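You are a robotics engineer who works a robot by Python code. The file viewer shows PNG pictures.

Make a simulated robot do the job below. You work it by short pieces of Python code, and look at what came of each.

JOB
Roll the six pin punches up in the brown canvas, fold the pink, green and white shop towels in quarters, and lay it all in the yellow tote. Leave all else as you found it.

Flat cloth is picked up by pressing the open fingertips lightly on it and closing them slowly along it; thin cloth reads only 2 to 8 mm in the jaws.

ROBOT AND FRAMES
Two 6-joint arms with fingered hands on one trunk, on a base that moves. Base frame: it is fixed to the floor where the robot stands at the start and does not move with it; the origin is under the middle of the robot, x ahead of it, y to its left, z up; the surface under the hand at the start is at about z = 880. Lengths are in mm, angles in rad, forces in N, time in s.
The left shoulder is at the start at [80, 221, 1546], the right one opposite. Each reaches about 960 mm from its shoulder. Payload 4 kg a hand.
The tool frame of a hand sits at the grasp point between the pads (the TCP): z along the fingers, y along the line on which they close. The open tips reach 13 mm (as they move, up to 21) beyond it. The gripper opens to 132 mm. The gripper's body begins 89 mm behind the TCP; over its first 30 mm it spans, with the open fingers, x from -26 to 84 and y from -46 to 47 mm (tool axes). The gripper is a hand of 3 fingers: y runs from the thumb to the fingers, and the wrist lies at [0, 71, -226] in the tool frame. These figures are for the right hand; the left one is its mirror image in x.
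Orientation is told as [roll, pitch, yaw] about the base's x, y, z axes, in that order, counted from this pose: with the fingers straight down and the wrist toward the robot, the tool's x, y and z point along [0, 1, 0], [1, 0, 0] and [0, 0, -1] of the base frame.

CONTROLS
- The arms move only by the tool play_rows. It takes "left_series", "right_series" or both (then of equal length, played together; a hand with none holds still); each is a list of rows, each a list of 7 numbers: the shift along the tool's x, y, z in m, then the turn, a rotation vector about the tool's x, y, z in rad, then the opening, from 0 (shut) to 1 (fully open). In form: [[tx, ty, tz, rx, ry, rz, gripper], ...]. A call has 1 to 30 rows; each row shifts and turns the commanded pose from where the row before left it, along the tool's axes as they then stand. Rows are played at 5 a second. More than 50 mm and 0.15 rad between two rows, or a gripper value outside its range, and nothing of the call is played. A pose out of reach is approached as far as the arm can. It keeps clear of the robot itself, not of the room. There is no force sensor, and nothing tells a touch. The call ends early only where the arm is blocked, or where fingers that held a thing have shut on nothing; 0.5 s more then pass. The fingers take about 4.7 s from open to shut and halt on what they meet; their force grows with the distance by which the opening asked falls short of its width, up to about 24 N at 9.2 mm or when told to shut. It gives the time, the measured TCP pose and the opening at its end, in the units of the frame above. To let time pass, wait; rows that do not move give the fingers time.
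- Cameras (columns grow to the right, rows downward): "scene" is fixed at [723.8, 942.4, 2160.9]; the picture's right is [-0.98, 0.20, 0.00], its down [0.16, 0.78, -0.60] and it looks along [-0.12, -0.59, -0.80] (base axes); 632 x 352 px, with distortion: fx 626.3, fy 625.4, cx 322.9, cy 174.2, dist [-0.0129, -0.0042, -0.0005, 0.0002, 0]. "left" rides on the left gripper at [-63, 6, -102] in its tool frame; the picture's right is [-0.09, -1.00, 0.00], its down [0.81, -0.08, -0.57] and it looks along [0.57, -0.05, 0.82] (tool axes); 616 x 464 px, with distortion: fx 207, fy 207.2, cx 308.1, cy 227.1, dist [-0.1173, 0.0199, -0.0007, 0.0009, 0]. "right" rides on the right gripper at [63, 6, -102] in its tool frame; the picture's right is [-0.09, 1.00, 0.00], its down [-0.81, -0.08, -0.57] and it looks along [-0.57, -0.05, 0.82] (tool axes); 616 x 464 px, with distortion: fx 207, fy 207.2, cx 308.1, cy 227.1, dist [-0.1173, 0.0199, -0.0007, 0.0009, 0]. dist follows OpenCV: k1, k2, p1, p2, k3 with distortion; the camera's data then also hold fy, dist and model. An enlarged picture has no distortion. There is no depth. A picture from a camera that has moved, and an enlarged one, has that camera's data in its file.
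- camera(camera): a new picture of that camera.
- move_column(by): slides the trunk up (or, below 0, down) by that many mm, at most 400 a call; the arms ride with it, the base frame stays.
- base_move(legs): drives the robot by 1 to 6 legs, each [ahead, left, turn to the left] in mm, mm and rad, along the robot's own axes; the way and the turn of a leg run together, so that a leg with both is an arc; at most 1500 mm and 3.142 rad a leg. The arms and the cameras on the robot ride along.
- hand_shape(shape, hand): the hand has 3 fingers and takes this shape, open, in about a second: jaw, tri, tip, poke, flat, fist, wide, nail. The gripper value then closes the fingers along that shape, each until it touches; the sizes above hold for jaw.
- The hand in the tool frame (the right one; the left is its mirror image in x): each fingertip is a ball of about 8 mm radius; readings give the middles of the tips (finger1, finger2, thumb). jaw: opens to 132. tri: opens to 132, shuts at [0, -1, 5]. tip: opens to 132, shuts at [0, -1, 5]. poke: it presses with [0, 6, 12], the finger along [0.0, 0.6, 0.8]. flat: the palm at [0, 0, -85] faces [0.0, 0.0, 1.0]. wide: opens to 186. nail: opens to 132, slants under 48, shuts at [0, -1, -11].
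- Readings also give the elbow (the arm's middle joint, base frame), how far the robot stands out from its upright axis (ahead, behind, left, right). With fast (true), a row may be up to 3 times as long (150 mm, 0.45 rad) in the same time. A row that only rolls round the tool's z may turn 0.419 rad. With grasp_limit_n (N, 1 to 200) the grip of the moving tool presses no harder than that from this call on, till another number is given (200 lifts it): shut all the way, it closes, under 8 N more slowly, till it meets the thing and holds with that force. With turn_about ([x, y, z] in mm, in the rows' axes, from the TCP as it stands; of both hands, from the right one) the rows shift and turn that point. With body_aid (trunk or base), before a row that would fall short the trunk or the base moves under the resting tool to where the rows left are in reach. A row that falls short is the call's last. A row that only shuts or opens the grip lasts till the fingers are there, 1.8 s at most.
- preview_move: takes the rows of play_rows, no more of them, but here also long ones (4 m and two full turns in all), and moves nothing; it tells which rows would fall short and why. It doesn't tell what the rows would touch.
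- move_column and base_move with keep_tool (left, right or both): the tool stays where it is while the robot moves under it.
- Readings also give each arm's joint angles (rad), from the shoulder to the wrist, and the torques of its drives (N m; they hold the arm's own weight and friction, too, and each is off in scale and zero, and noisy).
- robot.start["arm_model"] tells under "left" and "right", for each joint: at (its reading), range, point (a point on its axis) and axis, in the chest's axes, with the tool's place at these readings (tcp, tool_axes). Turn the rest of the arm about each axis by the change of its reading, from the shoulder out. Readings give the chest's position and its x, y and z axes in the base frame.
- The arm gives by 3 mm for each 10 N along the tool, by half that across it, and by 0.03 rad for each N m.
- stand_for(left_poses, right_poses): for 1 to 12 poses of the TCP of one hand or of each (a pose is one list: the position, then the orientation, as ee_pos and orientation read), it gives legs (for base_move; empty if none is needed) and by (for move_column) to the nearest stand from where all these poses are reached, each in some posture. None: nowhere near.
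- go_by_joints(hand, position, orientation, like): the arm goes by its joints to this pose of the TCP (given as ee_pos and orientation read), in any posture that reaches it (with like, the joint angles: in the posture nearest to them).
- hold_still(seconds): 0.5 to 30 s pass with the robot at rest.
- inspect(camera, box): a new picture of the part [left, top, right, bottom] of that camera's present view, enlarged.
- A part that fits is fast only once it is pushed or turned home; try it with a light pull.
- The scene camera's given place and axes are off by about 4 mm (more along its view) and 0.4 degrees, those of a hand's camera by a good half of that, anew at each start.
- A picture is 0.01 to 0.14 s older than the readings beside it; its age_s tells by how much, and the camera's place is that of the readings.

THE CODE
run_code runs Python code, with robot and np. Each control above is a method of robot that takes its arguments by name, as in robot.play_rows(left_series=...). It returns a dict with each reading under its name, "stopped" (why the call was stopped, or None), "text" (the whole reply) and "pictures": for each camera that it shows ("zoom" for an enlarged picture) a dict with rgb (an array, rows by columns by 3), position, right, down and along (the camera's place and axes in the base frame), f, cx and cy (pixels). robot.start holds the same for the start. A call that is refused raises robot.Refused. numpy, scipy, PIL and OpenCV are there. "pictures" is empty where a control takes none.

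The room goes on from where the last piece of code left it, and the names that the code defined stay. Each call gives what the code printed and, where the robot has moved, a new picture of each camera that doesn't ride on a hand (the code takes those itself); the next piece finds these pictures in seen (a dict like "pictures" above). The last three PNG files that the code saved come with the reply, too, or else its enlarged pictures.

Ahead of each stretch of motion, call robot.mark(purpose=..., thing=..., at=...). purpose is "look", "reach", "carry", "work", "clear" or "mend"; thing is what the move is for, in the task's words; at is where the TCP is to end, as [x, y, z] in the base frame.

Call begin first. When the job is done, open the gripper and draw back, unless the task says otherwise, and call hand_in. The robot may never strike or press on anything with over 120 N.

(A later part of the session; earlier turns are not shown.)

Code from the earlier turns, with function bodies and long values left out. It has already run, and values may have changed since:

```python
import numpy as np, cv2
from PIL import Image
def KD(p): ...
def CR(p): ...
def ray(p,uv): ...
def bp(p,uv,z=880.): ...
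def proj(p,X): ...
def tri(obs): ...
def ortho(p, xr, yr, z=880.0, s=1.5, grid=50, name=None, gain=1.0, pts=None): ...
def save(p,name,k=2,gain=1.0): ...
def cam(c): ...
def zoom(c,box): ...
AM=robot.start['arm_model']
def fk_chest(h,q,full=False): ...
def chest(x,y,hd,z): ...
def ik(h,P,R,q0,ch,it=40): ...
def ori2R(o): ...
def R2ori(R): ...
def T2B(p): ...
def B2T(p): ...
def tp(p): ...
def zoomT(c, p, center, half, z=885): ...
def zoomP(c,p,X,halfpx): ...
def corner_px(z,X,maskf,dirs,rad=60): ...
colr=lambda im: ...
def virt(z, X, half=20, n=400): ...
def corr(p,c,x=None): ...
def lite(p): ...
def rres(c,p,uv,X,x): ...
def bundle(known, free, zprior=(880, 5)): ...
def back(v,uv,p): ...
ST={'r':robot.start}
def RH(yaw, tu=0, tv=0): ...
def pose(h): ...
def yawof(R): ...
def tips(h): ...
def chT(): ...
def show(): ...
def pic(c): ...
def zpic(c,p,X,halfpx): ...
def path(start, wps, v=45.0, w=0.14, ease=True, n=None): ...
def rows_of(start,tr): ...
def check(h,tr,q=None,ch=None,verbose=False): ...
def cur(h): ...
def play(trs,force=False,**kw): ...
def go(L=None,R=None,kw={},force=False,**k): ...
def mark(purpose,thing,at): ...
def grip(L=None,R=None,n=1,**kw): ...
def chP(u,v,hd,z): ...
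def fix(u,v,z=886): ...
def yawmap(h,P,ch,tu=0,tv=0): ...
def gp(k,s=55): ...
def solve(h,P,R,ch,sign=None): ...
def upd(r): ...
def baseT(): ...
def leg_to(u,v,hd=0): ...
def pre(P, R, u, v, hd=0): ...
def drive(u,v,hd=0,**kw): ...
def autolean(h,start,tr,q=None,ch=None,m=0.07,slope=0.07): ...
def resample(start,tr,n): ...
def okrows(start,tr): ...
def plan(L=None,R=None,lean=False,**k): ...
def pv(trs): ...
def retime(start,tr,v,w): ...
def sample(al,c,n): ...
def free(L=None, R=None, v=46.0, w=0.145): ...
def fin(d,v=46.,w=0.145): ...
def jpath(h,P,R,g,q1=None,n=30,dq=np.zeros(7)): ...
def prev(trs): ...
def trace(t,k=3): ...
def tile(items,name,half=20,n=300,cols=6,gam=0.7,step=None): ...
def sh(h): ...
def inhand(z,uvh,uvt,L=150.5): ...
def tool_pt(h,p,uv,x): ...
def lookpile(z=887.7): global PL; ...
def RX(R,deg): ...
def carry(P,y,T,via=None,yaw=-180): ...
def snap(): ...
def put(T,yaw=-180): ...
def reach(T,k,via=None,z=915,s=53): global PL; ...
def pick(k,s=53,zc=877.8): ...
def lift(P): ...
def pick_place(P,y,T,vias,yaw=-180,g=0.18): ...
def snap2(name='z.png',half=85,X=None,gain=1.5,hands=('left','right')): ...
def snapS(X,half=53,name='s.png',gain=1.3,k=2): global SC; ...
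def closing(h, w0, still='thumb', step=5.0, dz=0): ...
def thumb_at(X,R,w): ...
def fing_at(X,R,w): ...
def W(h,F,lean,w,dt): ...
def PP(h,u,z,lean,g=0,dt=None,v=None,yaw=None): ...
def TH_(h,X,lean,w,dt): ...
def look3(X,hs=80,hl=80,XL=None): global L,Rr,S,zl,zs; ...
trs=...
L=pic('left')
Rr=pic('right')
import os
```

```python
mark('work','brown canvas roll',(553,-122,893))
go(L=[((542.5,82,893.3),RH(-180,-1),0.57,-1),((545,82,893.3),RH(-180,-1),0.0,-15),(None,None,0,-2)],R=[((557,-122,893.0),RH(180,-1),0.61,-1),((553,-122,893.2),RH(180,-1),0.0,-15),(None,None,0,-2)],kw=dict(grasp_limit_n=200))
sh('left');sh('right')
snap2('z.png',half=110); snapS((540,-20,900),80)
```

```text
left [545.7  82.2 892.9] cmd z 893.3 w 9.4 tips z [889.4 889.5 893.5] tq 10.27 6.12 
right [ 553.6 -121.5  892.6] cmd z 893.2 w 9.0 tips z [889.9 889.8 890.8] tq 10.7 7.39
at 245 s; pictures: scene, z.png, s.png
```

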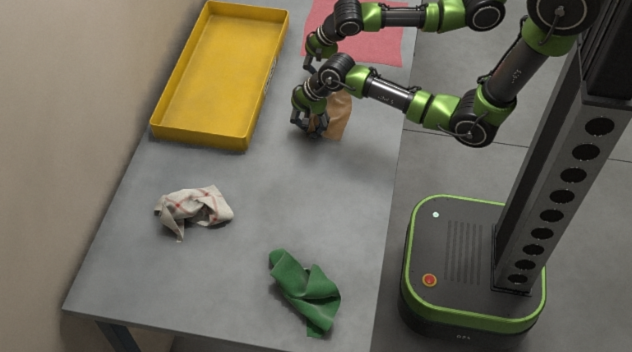

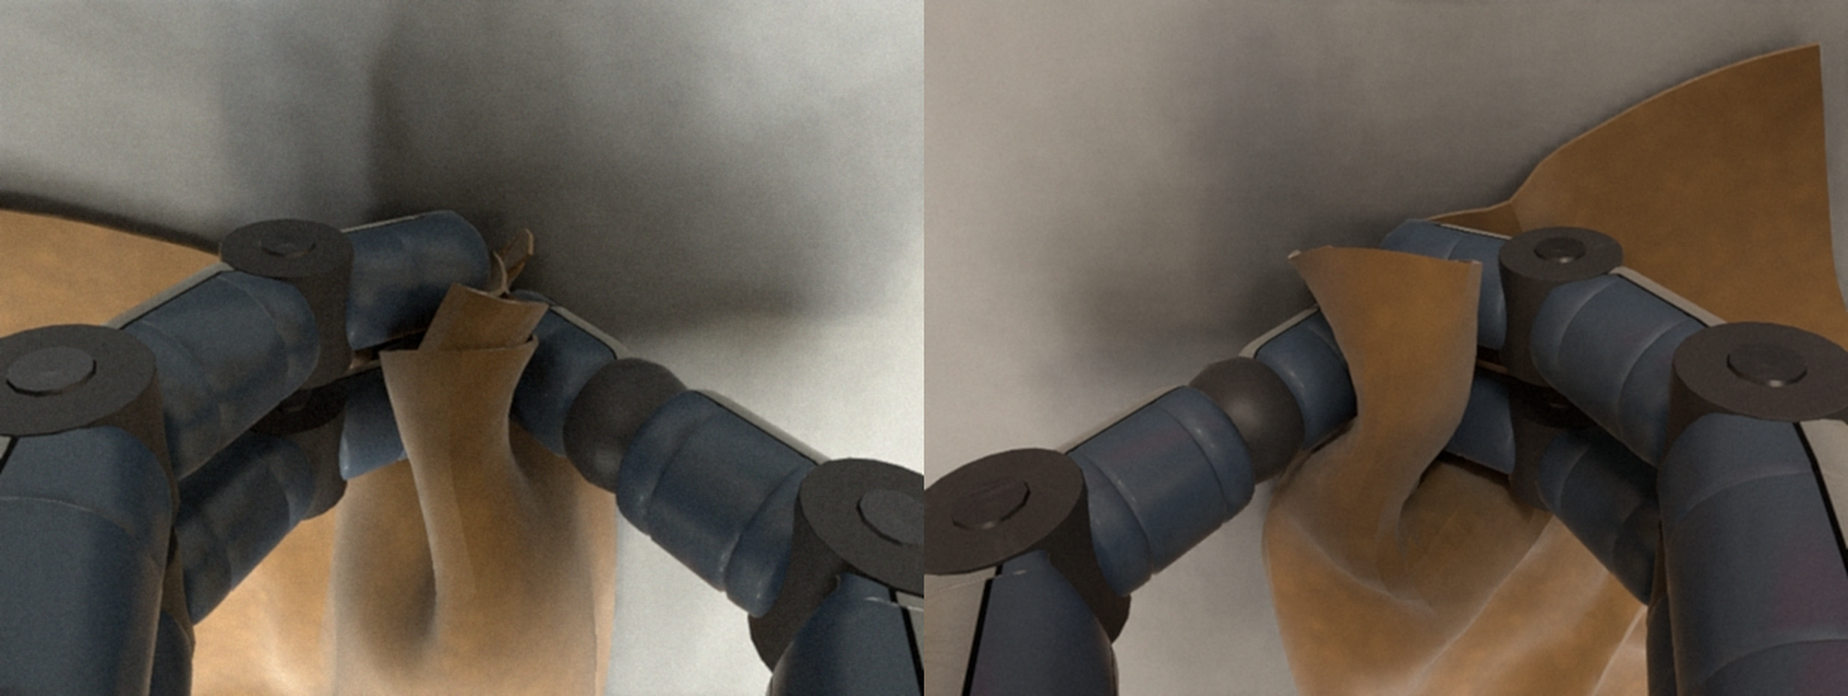

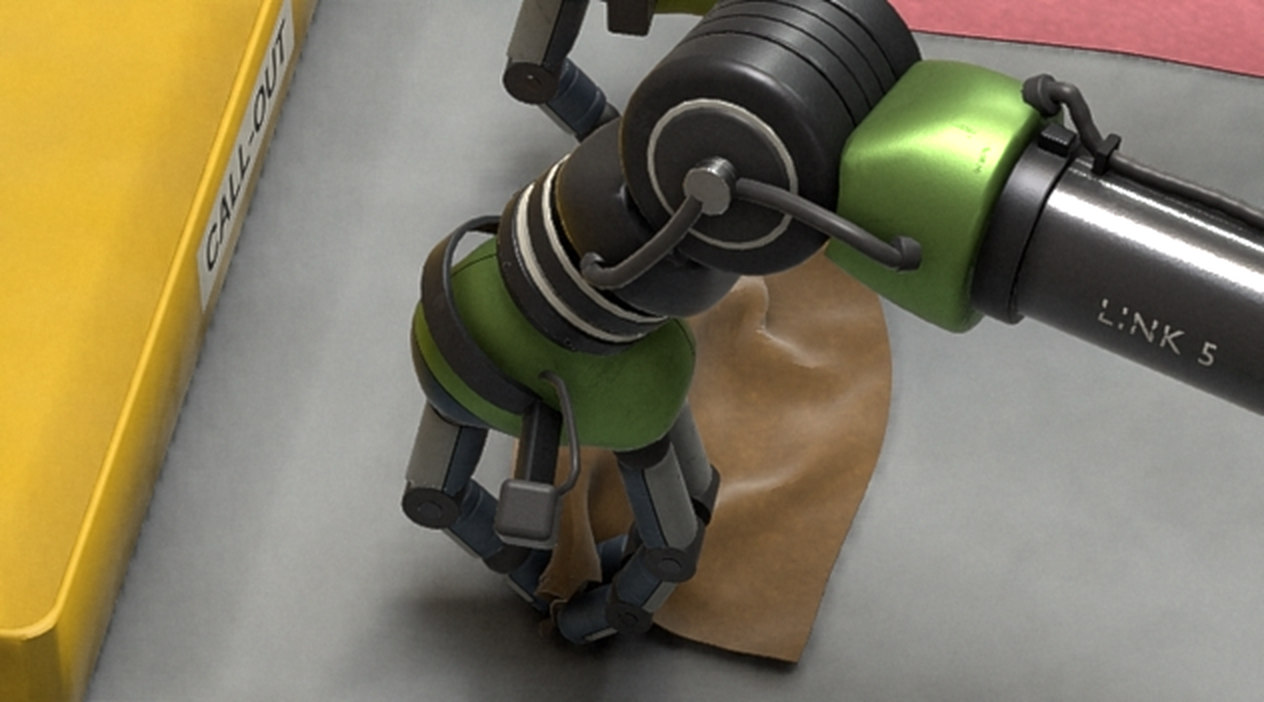

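```python
mark('work','brown canvas roll',(556,-123,925))
go(L=[((552,83,925),RH(-180,0),0,-6)],R=[((556,-123,925),RH(180,0),0,-6)])
sh('left');sh('right')
L=pic('left'); Rr=pic('right')
Image.fromarray(np.clip(np.hstack([L['rgb'],Rr['rgb']])*1.4,0,255).astype(np.uint8)).resize((1848,696),Image.LANCZOS).save('h.png')
snapS((540,-20,910),80)
```

```text
left [553.8  82.7 924.1] cmd z 925.0 w 7.0 tips z [920.3 919.7 922.9] tq 12.59 8.23 
right [ 556.9 -122.9  923.9] cmd z 925.0 w 8.6 tips z [921.  920.3 922.2] tq 12.43 8.56
at 248 s; pictures: scene, h.png, s.png
```

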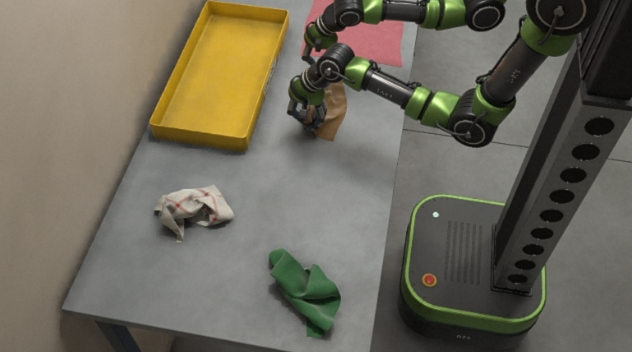

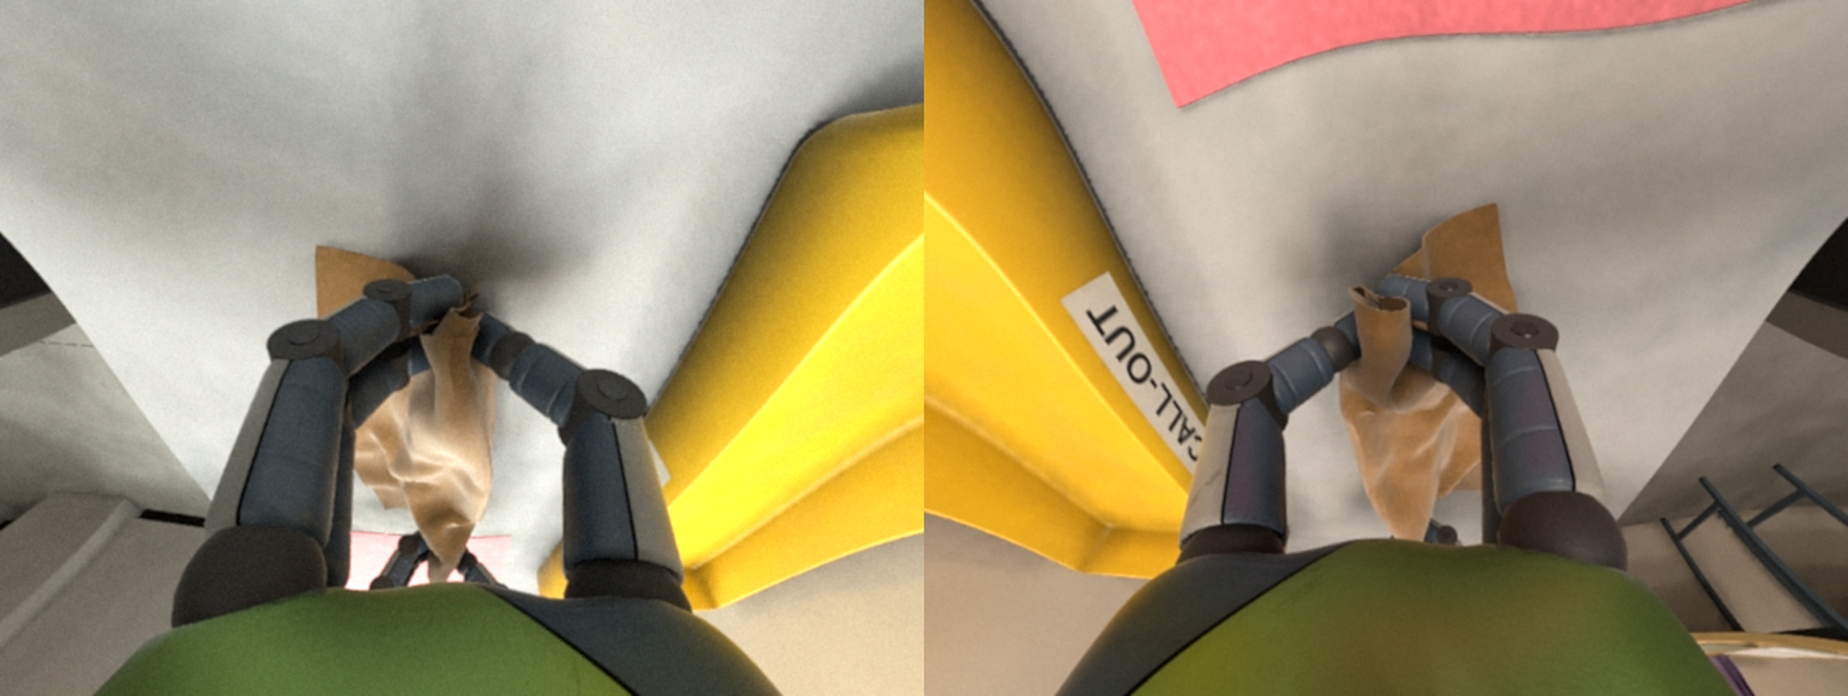

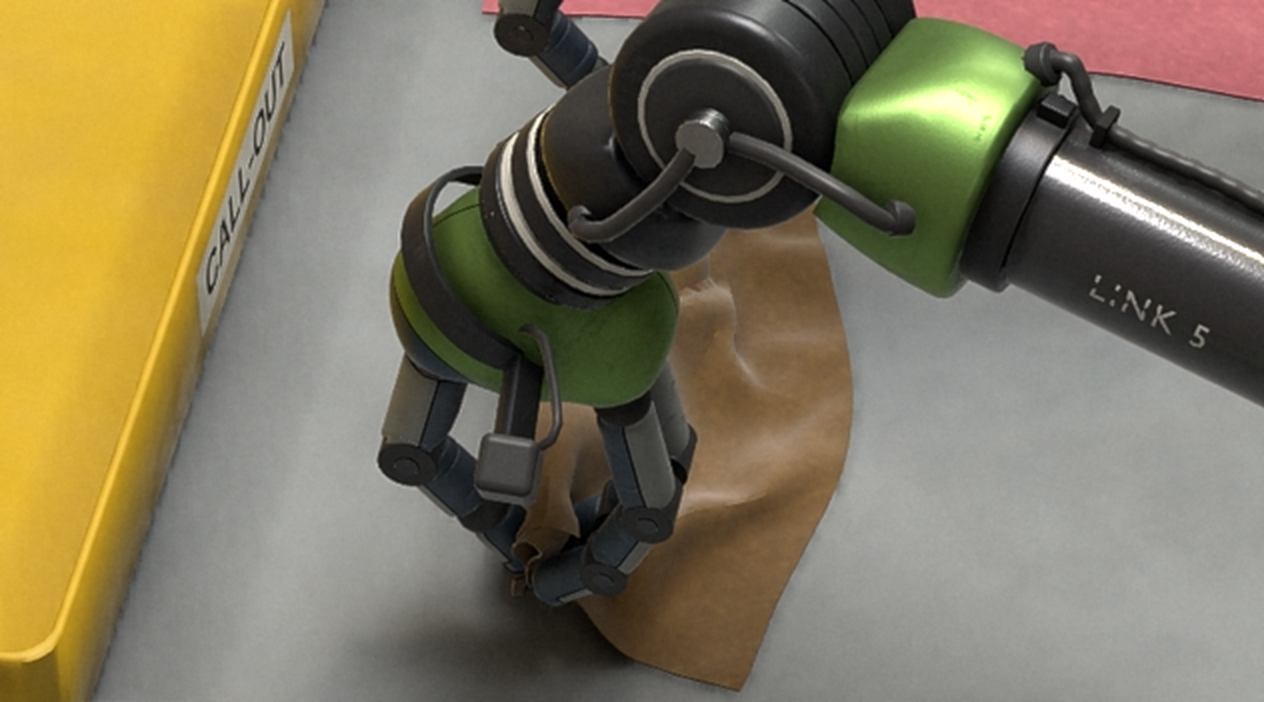

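```python
trs=plan(L=[((590,84,985),RH(-180,8),0,15),((655,84,1008),RH(-180,20),0,16)],R=[((590,-124,985),RH(180,8),0,15),((655,-124,1008),RH(180,20),0,16)])
for h in trs: print(len(trs[h]),check(h,trs[h]))
mark('work','brown canvas roll',(655,-124,1008))
if prev(trs): play(trs)
sh('left');sh('right')
def both(name='h.png',gain=1.4):
    global L,Rr
    L=pic('left'); Rr=pic('right')
    Image.fromarray(np.clip(np.hstack([L['rgb'],Rr['rgb']])*gain,0,255).astype(np.uint8)).resize((1848,696),Image.LANCZOS).save(name)
both(); snapS((640,-20,950),80)
```

```text
10 {'err': np.float64(0.0), 'jump': np.float64(0.06), 'margin': np.float64(0.16), 'q': array([-0.26,  0.23,  0.  ,  1.6 , -0.31, -0.82, -2.8 ])}
10 {'err': np.float64(0.0), 'jump': np.float64(0.06), 'margin': np.float64(0.16), 'q': array([-0.25,  0.23,  0.  ,  1.61, -0.3 , -0.82, -2.81])}
left [ 656.4   83.7 1007. ] cmd z 1008.0 w 7.0 tips z [1001.8  999.8 1007.2] tq 13.9 9.01 
right [ 656.1 -123.7 1006.7] cmd z 1008.0 w 8.0 tips z [1001.7 1000.6 1007.6] tq 14.06 9.55
at 252 s; pictures: scene, h.png, s.png
```

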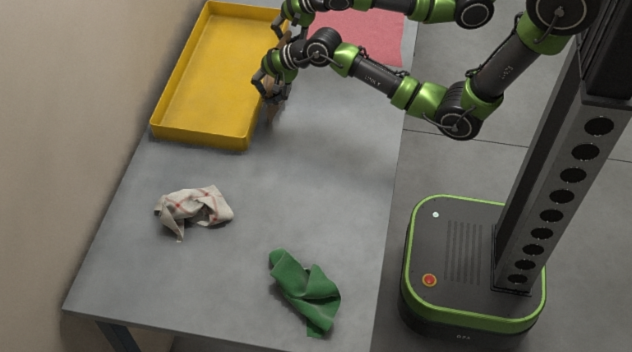

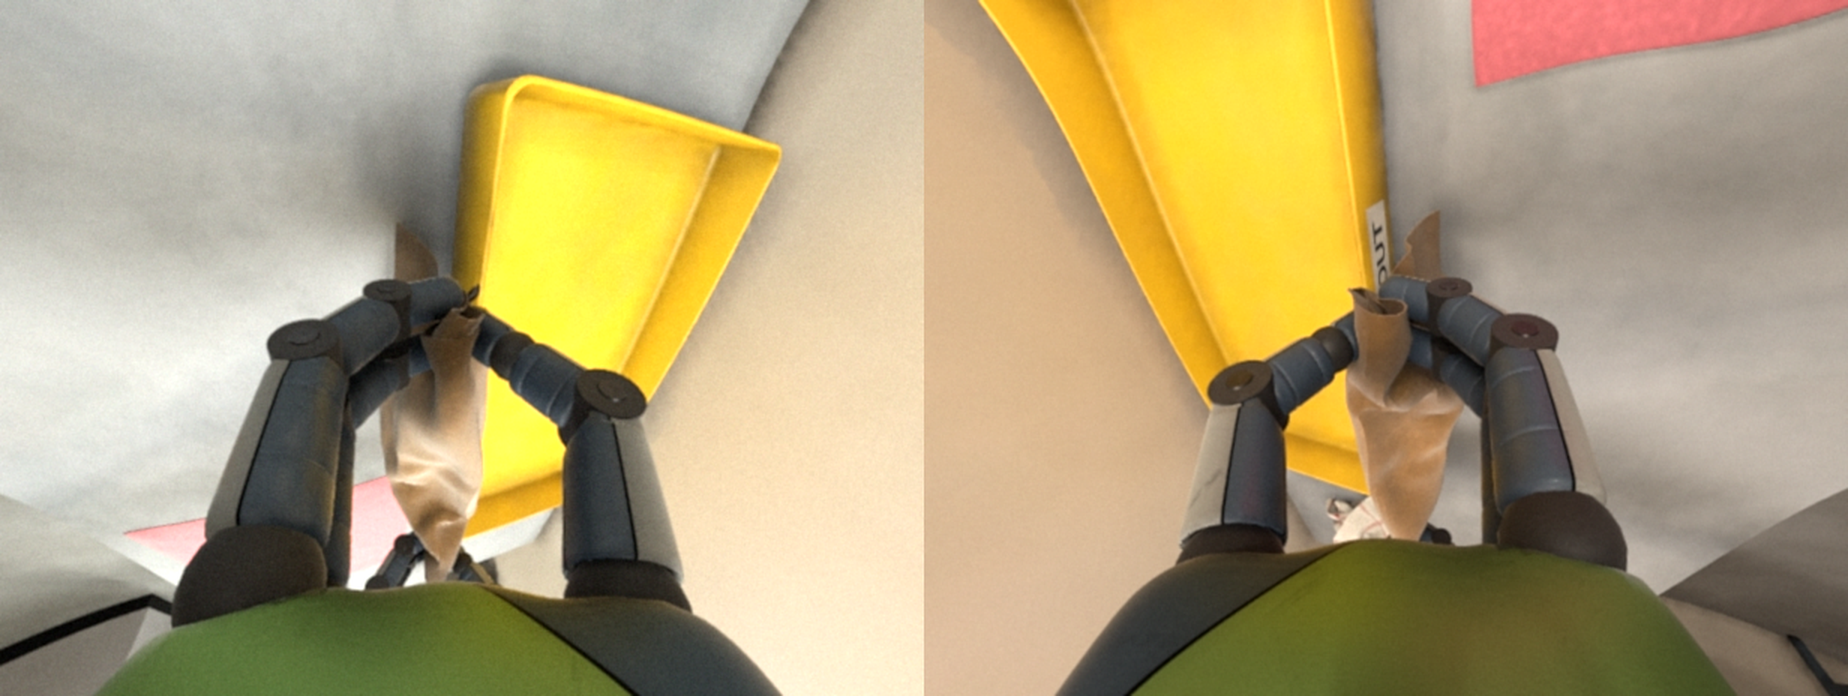

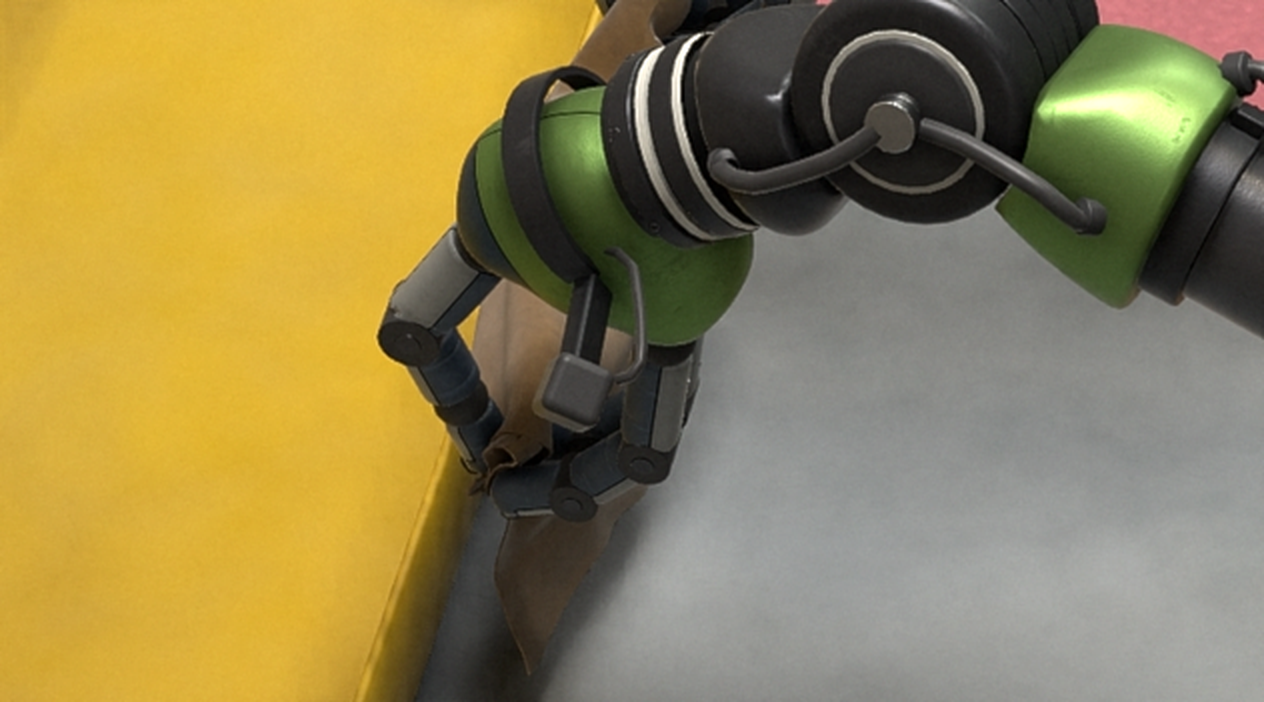

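```python
S=pic('scene'); zs=zpic('scene',S,(640,-20,950),80)
print(tri([(zs,(528/2,674/2)),(L,(398/1.5,222/1.5))]))
print(bp(Rr,((1439-924)/1.5,211/1.5),920),bp(Rr,((1439-924)/1.5,211/1.5),900))
snap2('z.png',half=120,X=(640,-20,930),gain=1.8)
```

```text
(array([650.01047277, 101.57207534, 918.10689342]), [np.float64(0.48696067315761143), np.float64(0.4869606731576282)])
[ 651.46998539 -149.08183528  920.        ] [ 655.61902658 -144.52213752  900.        ]
at 255 s; pictures: z.png
```

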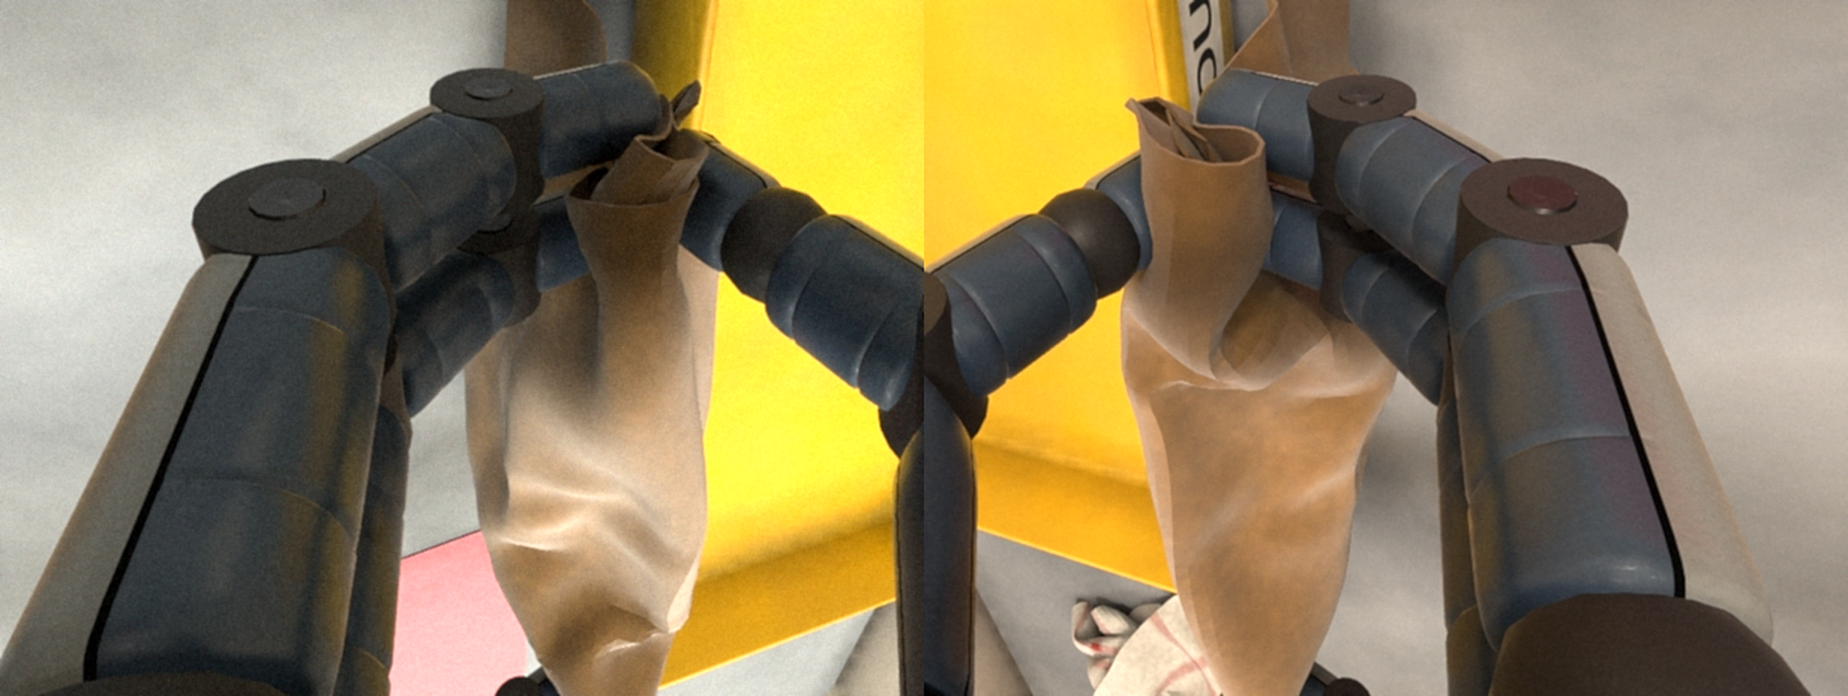

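```python
def two(wl,vl=84,vr=-124):
    return dict(L=[((u,vl,z),RH(-180,l),g,dt) for u,z,l,g,dt in wl],R=[((u,vr,z),RH(180,l),g,dt) for u,z,l,g,dt in wl])
trs=plan(**two([(650,975,26,0,-3),(618,948,28,0,-3),(572,920,24,0,-4),(548,905,18,0,-3)]))
for h in trs: print(len(trs[h]),check(h,trs[h]))
mark('work','brown canvas roll',(548,-124,905))
if prev(trs): play(trs)
sh('left');sh('right')
both(); snapS((580,-20,900),80)
```

```text
13 {'err': np.float64(0.0), 'jump': np.float64(0.08), 'margin': np.float64(0.24), 'q': array([-0.33, -0.04,  0.  ,  1.65, -0.46, -0.67, -2.59])}
13 {'err': np.float64(0.0), 'jump': np.float64(0.07), 'margin': np.float64(0.23), 'q': array([-0.32, -0.04,  0.  ,  1.65, -0.45, -0.67, -2.6 ])}
left [549.2  84.3 904.3] cmd z 905.0 w 6.9 tips z [897.9 898.5 904.4] tq 7.32 7.52 
right [ 549.3 -124.   905.1] cmd z 905.0 w 7.8 tips z [900.3 899.2 905.8] tq 6.06 7.64
at 260 s; pictures: scene, h.png, s.png
```

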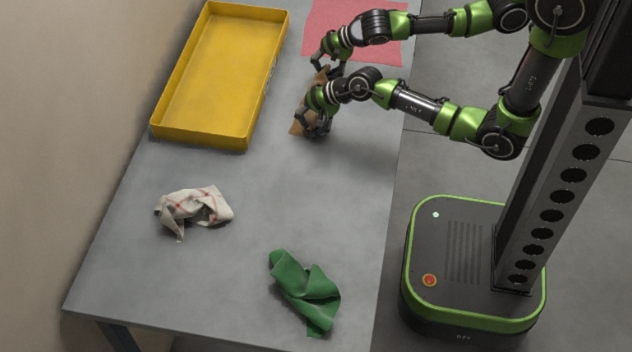

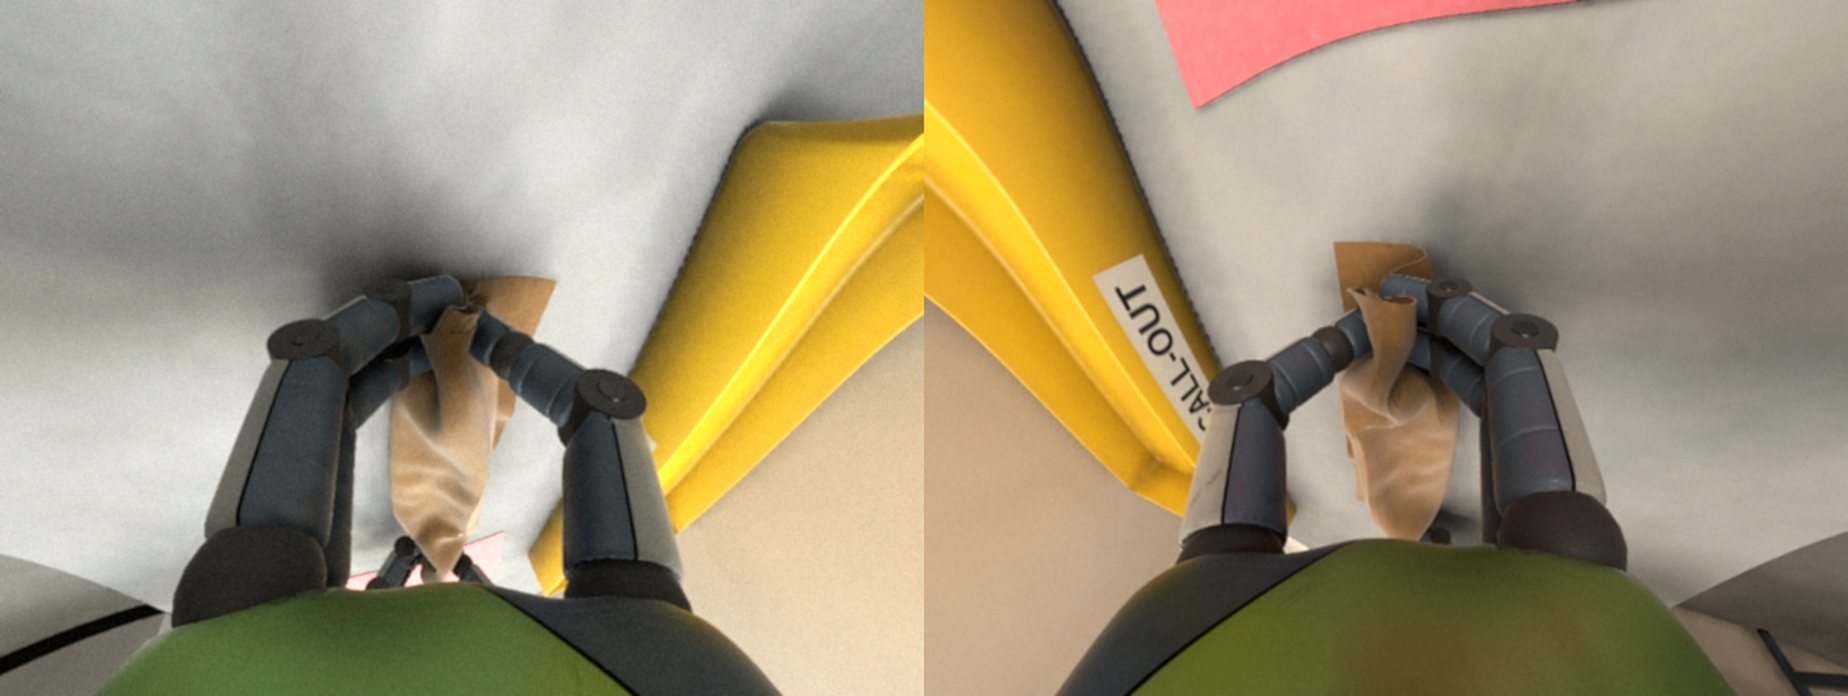

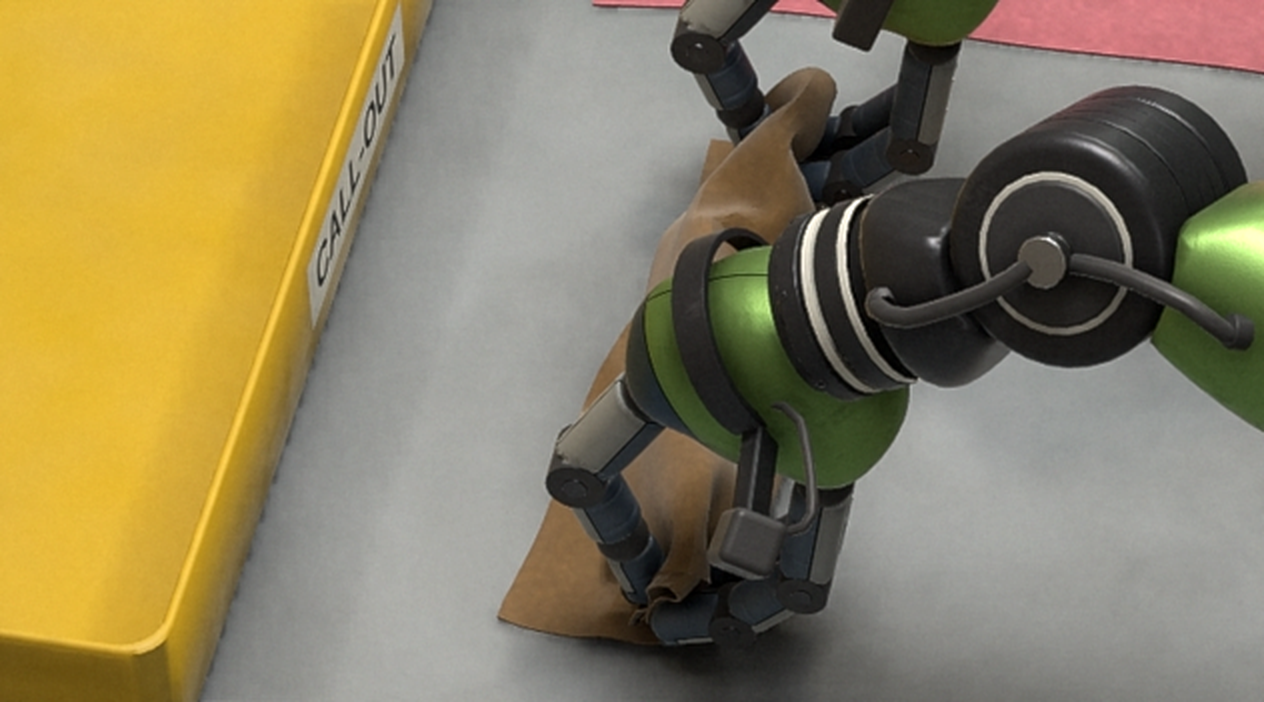

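```python
trs=plan(**two([(558,906,-4,0,-4),(572,905,-28,0,-4)]))
for h in trs: print(len(trs[h]),check(h,trs[h]))
mark('work','brown canvas roll',(572,-124,905))
if prev(trs): play(trs)
sh('left');sh('right')
both(); snapS((580,-20,900),80)
```

```text
8 {'err': np.float64(0.0), 'jump': np.float64(0.17), 'margin': np.float64(0.08), 'q': array([-0.21,  0.54,  0.  ,  0.96, -0.04, -1.29, -2.92])}
8 {'err': np.float64(0.0), 'jump': np.float64(0.17), 'margin': np.float64(0.07), 'q': array([-0.21,  0.54,  0.  ,  0.96, -0.05, -1.3 , -2.93])}
left [573.6  83.9 904.5] cmd z 905.0 w 6.7 tips z [904.7 904.3 900.9] tq 17.69 6.68 
right [ 573.6 -123.6  905. ] cmd z 905.0 w 7.7 tips z [905.8 905.5 902.1] tq 16.25 7.56
at 263 s; pictures: scene, h.png, s.png
```

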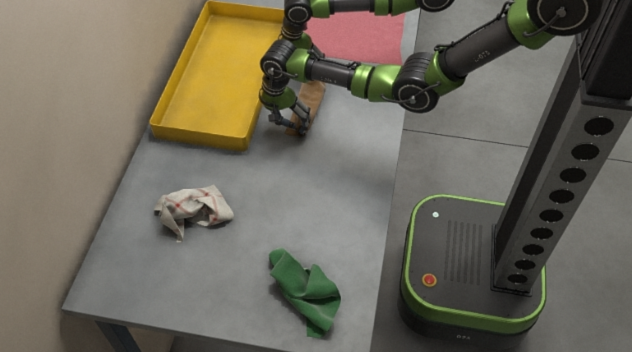

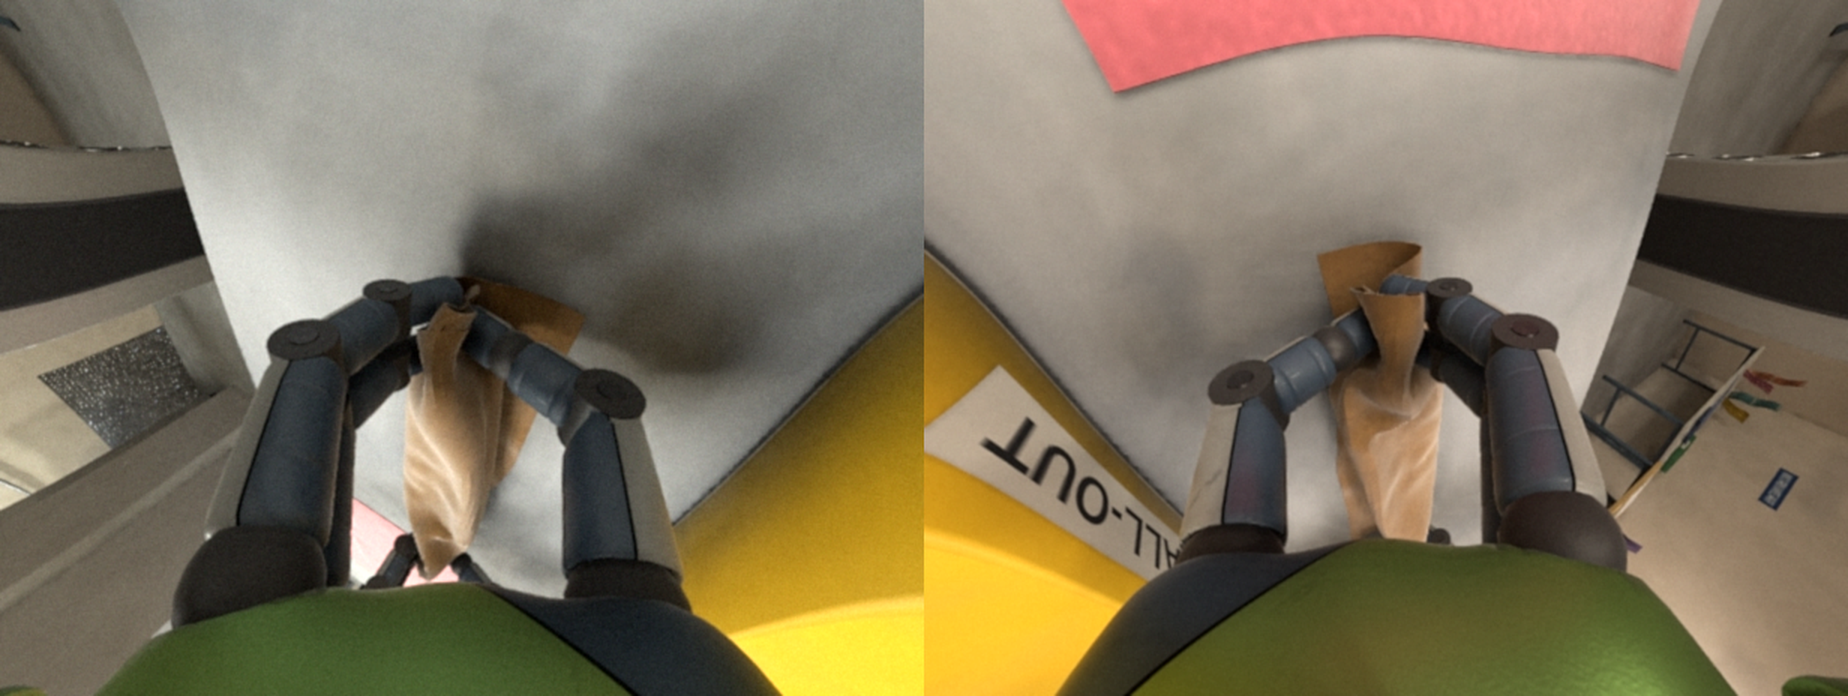

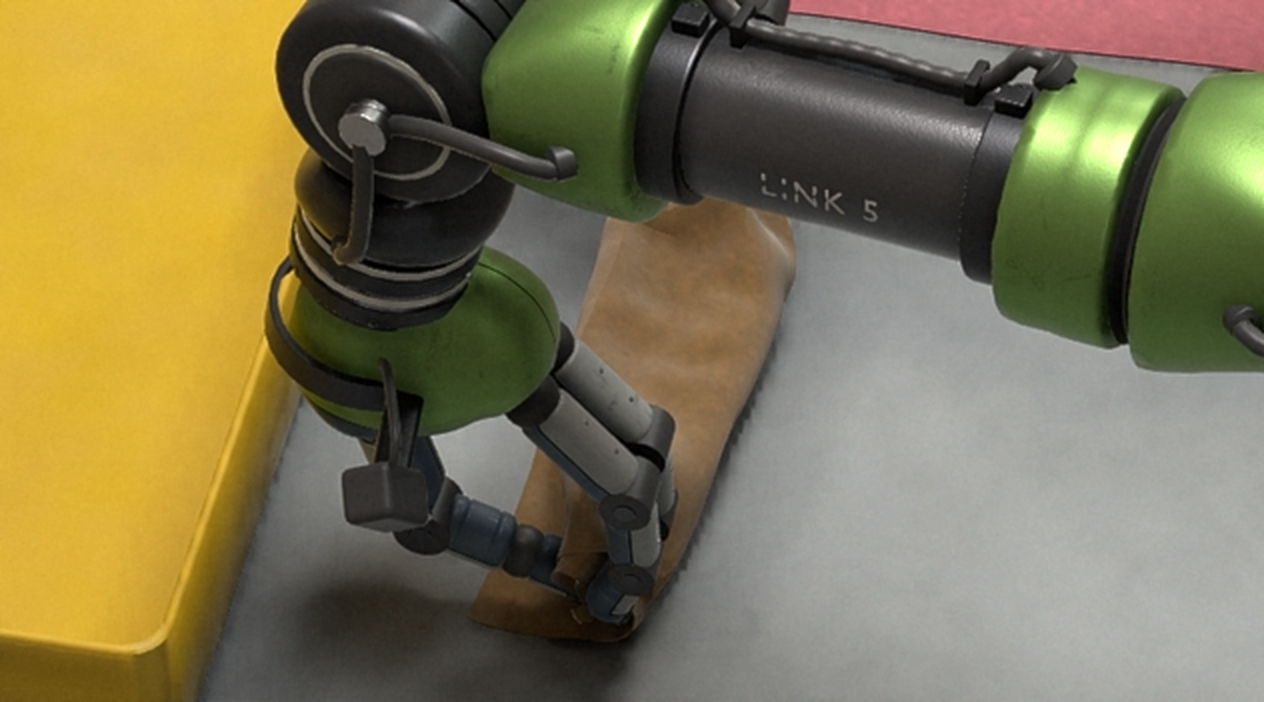

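```python
trs=plan(**two([(578,909,-26,0.2,-4),(586,915,-22,0.42,-5),(580,975,0,0.5,-5)]))
for h in trs: print(len(trs[h]),check(h,trs[h]))
mark('clear','brown canvas roll',(580,-124,975))
if prev(trs): play(trs)
sh('left');sh('right')
both(); snapS((580,-20,900),80)
snap2('z.png',half=110,X=None)
```

```text
14 {'err': np.float64(0.0), 'jump': np.float64(0.11), 'margin': np.float64(0.08), 'q': array([-0.26,  0.22,  0.  ,  1.63, -0.18, -1.17, -2.87])}
14 {'err': np.float64(0.0), 'jump': np.float64(0.11), 'margin': np.float64(0.08), 'q': array([-0.26,  0.22,  0.  ,  1.63, -0.18, -1.17, -2.88])}
left [580.2  85.  974.2] cmd z 975.0 w 65.1 tips z [970.  969.6 970.9] tq 12.18 7.25 
right [ 581.1 -123.8  974.2] cmd z 975.0 w 65.0 tips z [969.1 968.7 970.2] tq 12.22 7.33
at 267 s; pictures: scene, h.png, s.png, z.png
```

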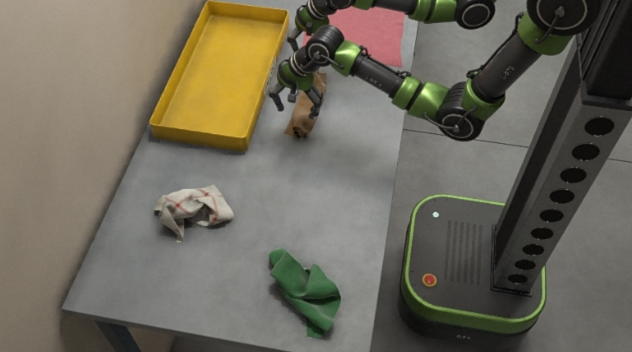

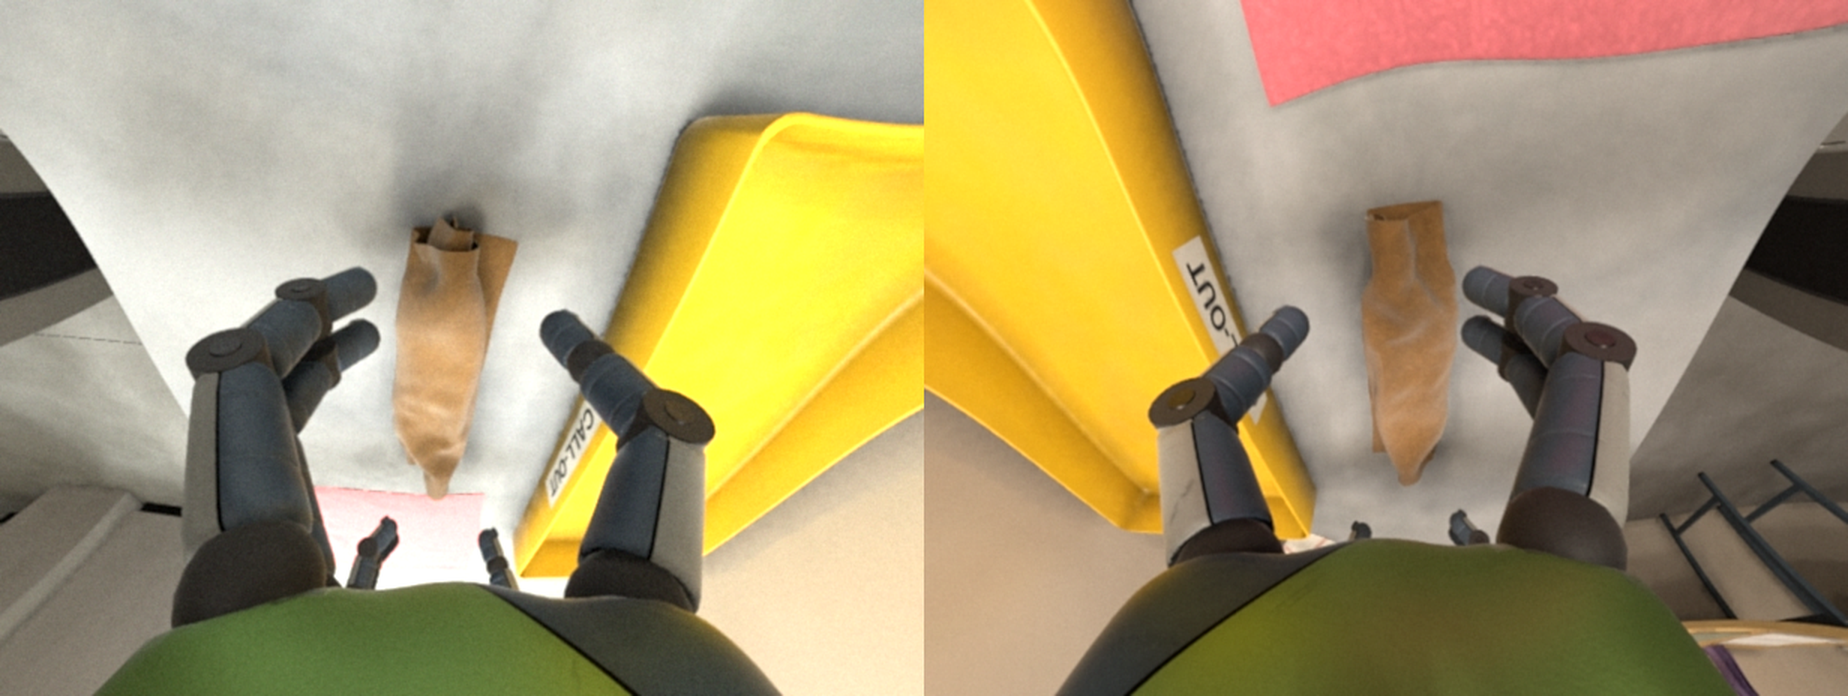

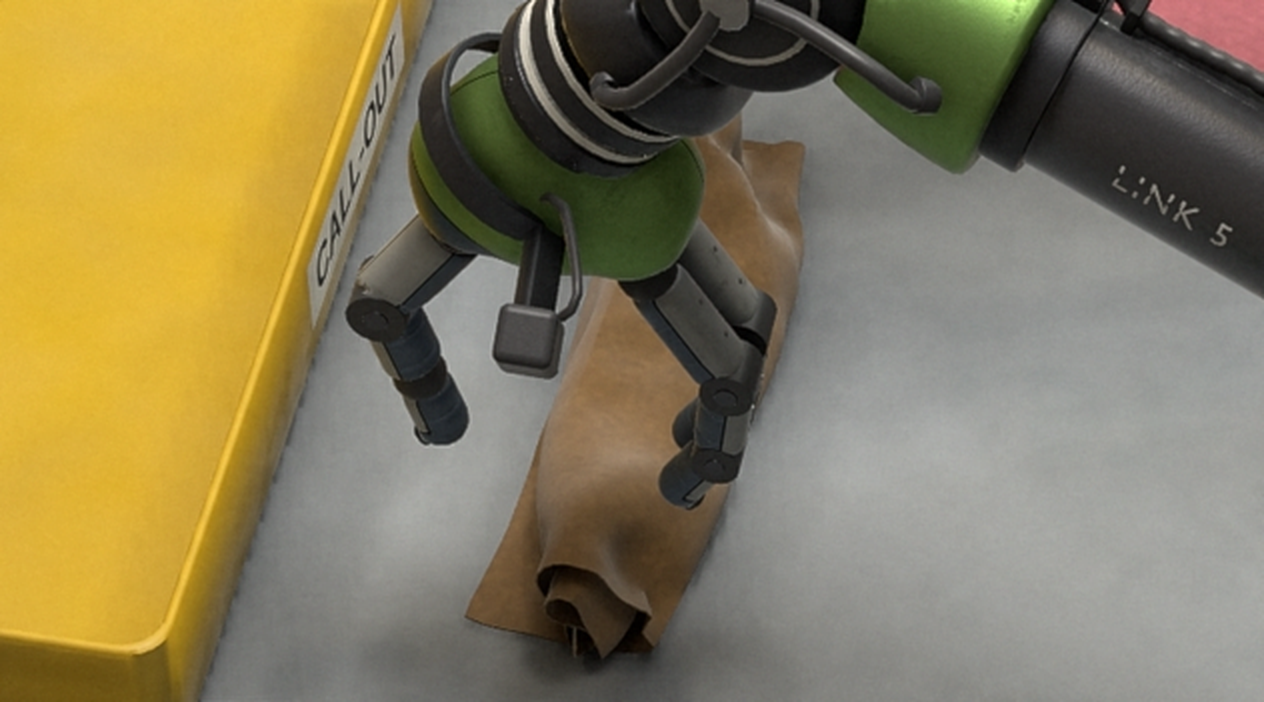

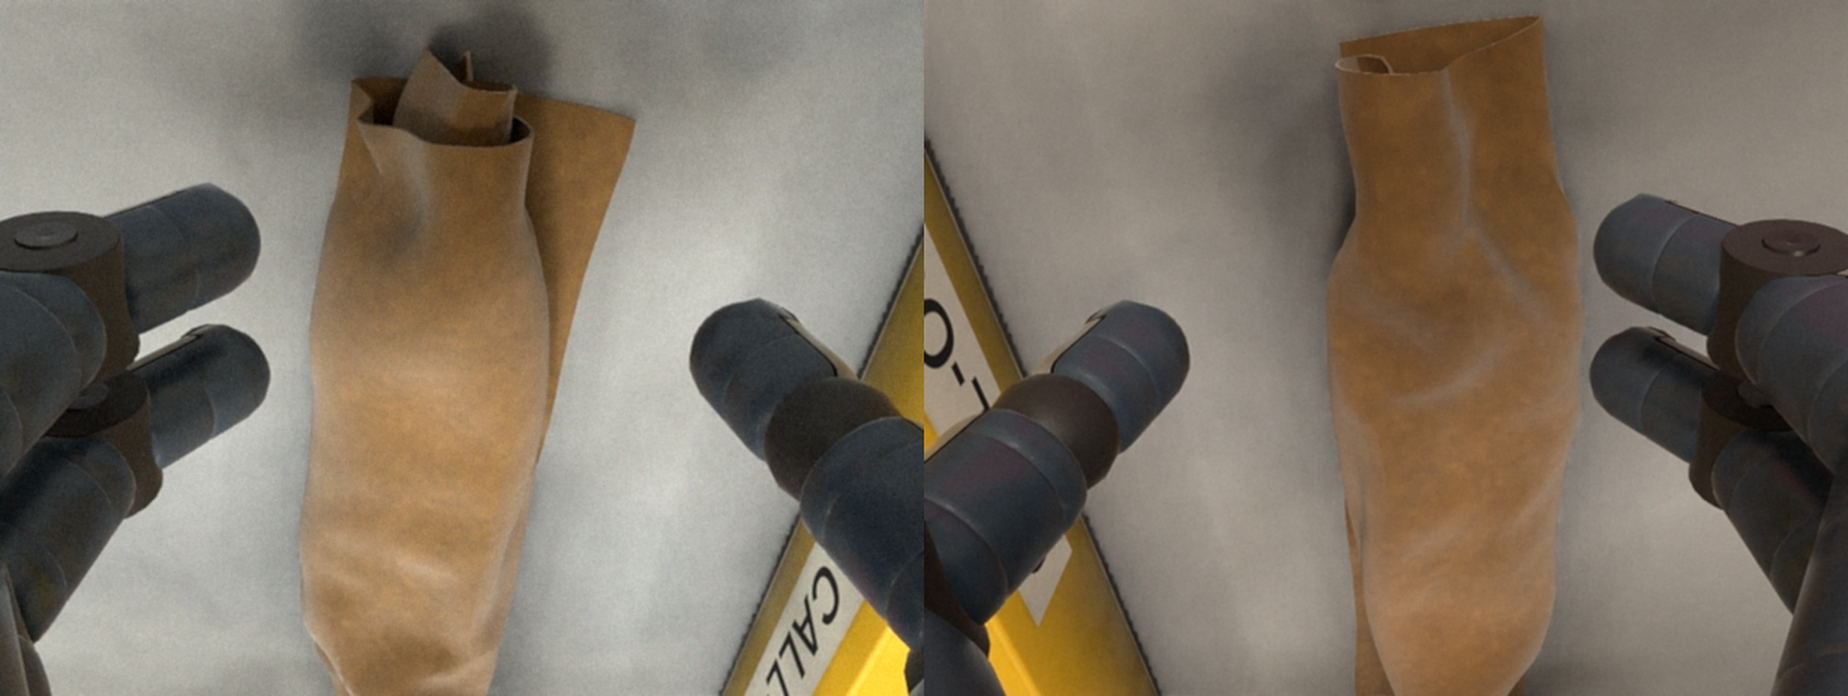

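```python
S=pic('scene'); save(S,'s.png',2,1.3)
ortho(S,(-600,500),(-1100,400),z=0,s=0.7,grid=100,name='o.png',gain=1.5)
print({k:v for k,v in ST['r'].items() if 'stands' in k or 'out' in k})
```

```text
{"left joints allow a turn about the tool's z of": [0.0, -1.745], "right joints allow a turn about the tool's z of": [1.745, 0.0], 'stands out': [670.0, 290.0, 310.0, 310.0]}
at 267 s; pictures: s.png, o.png
```

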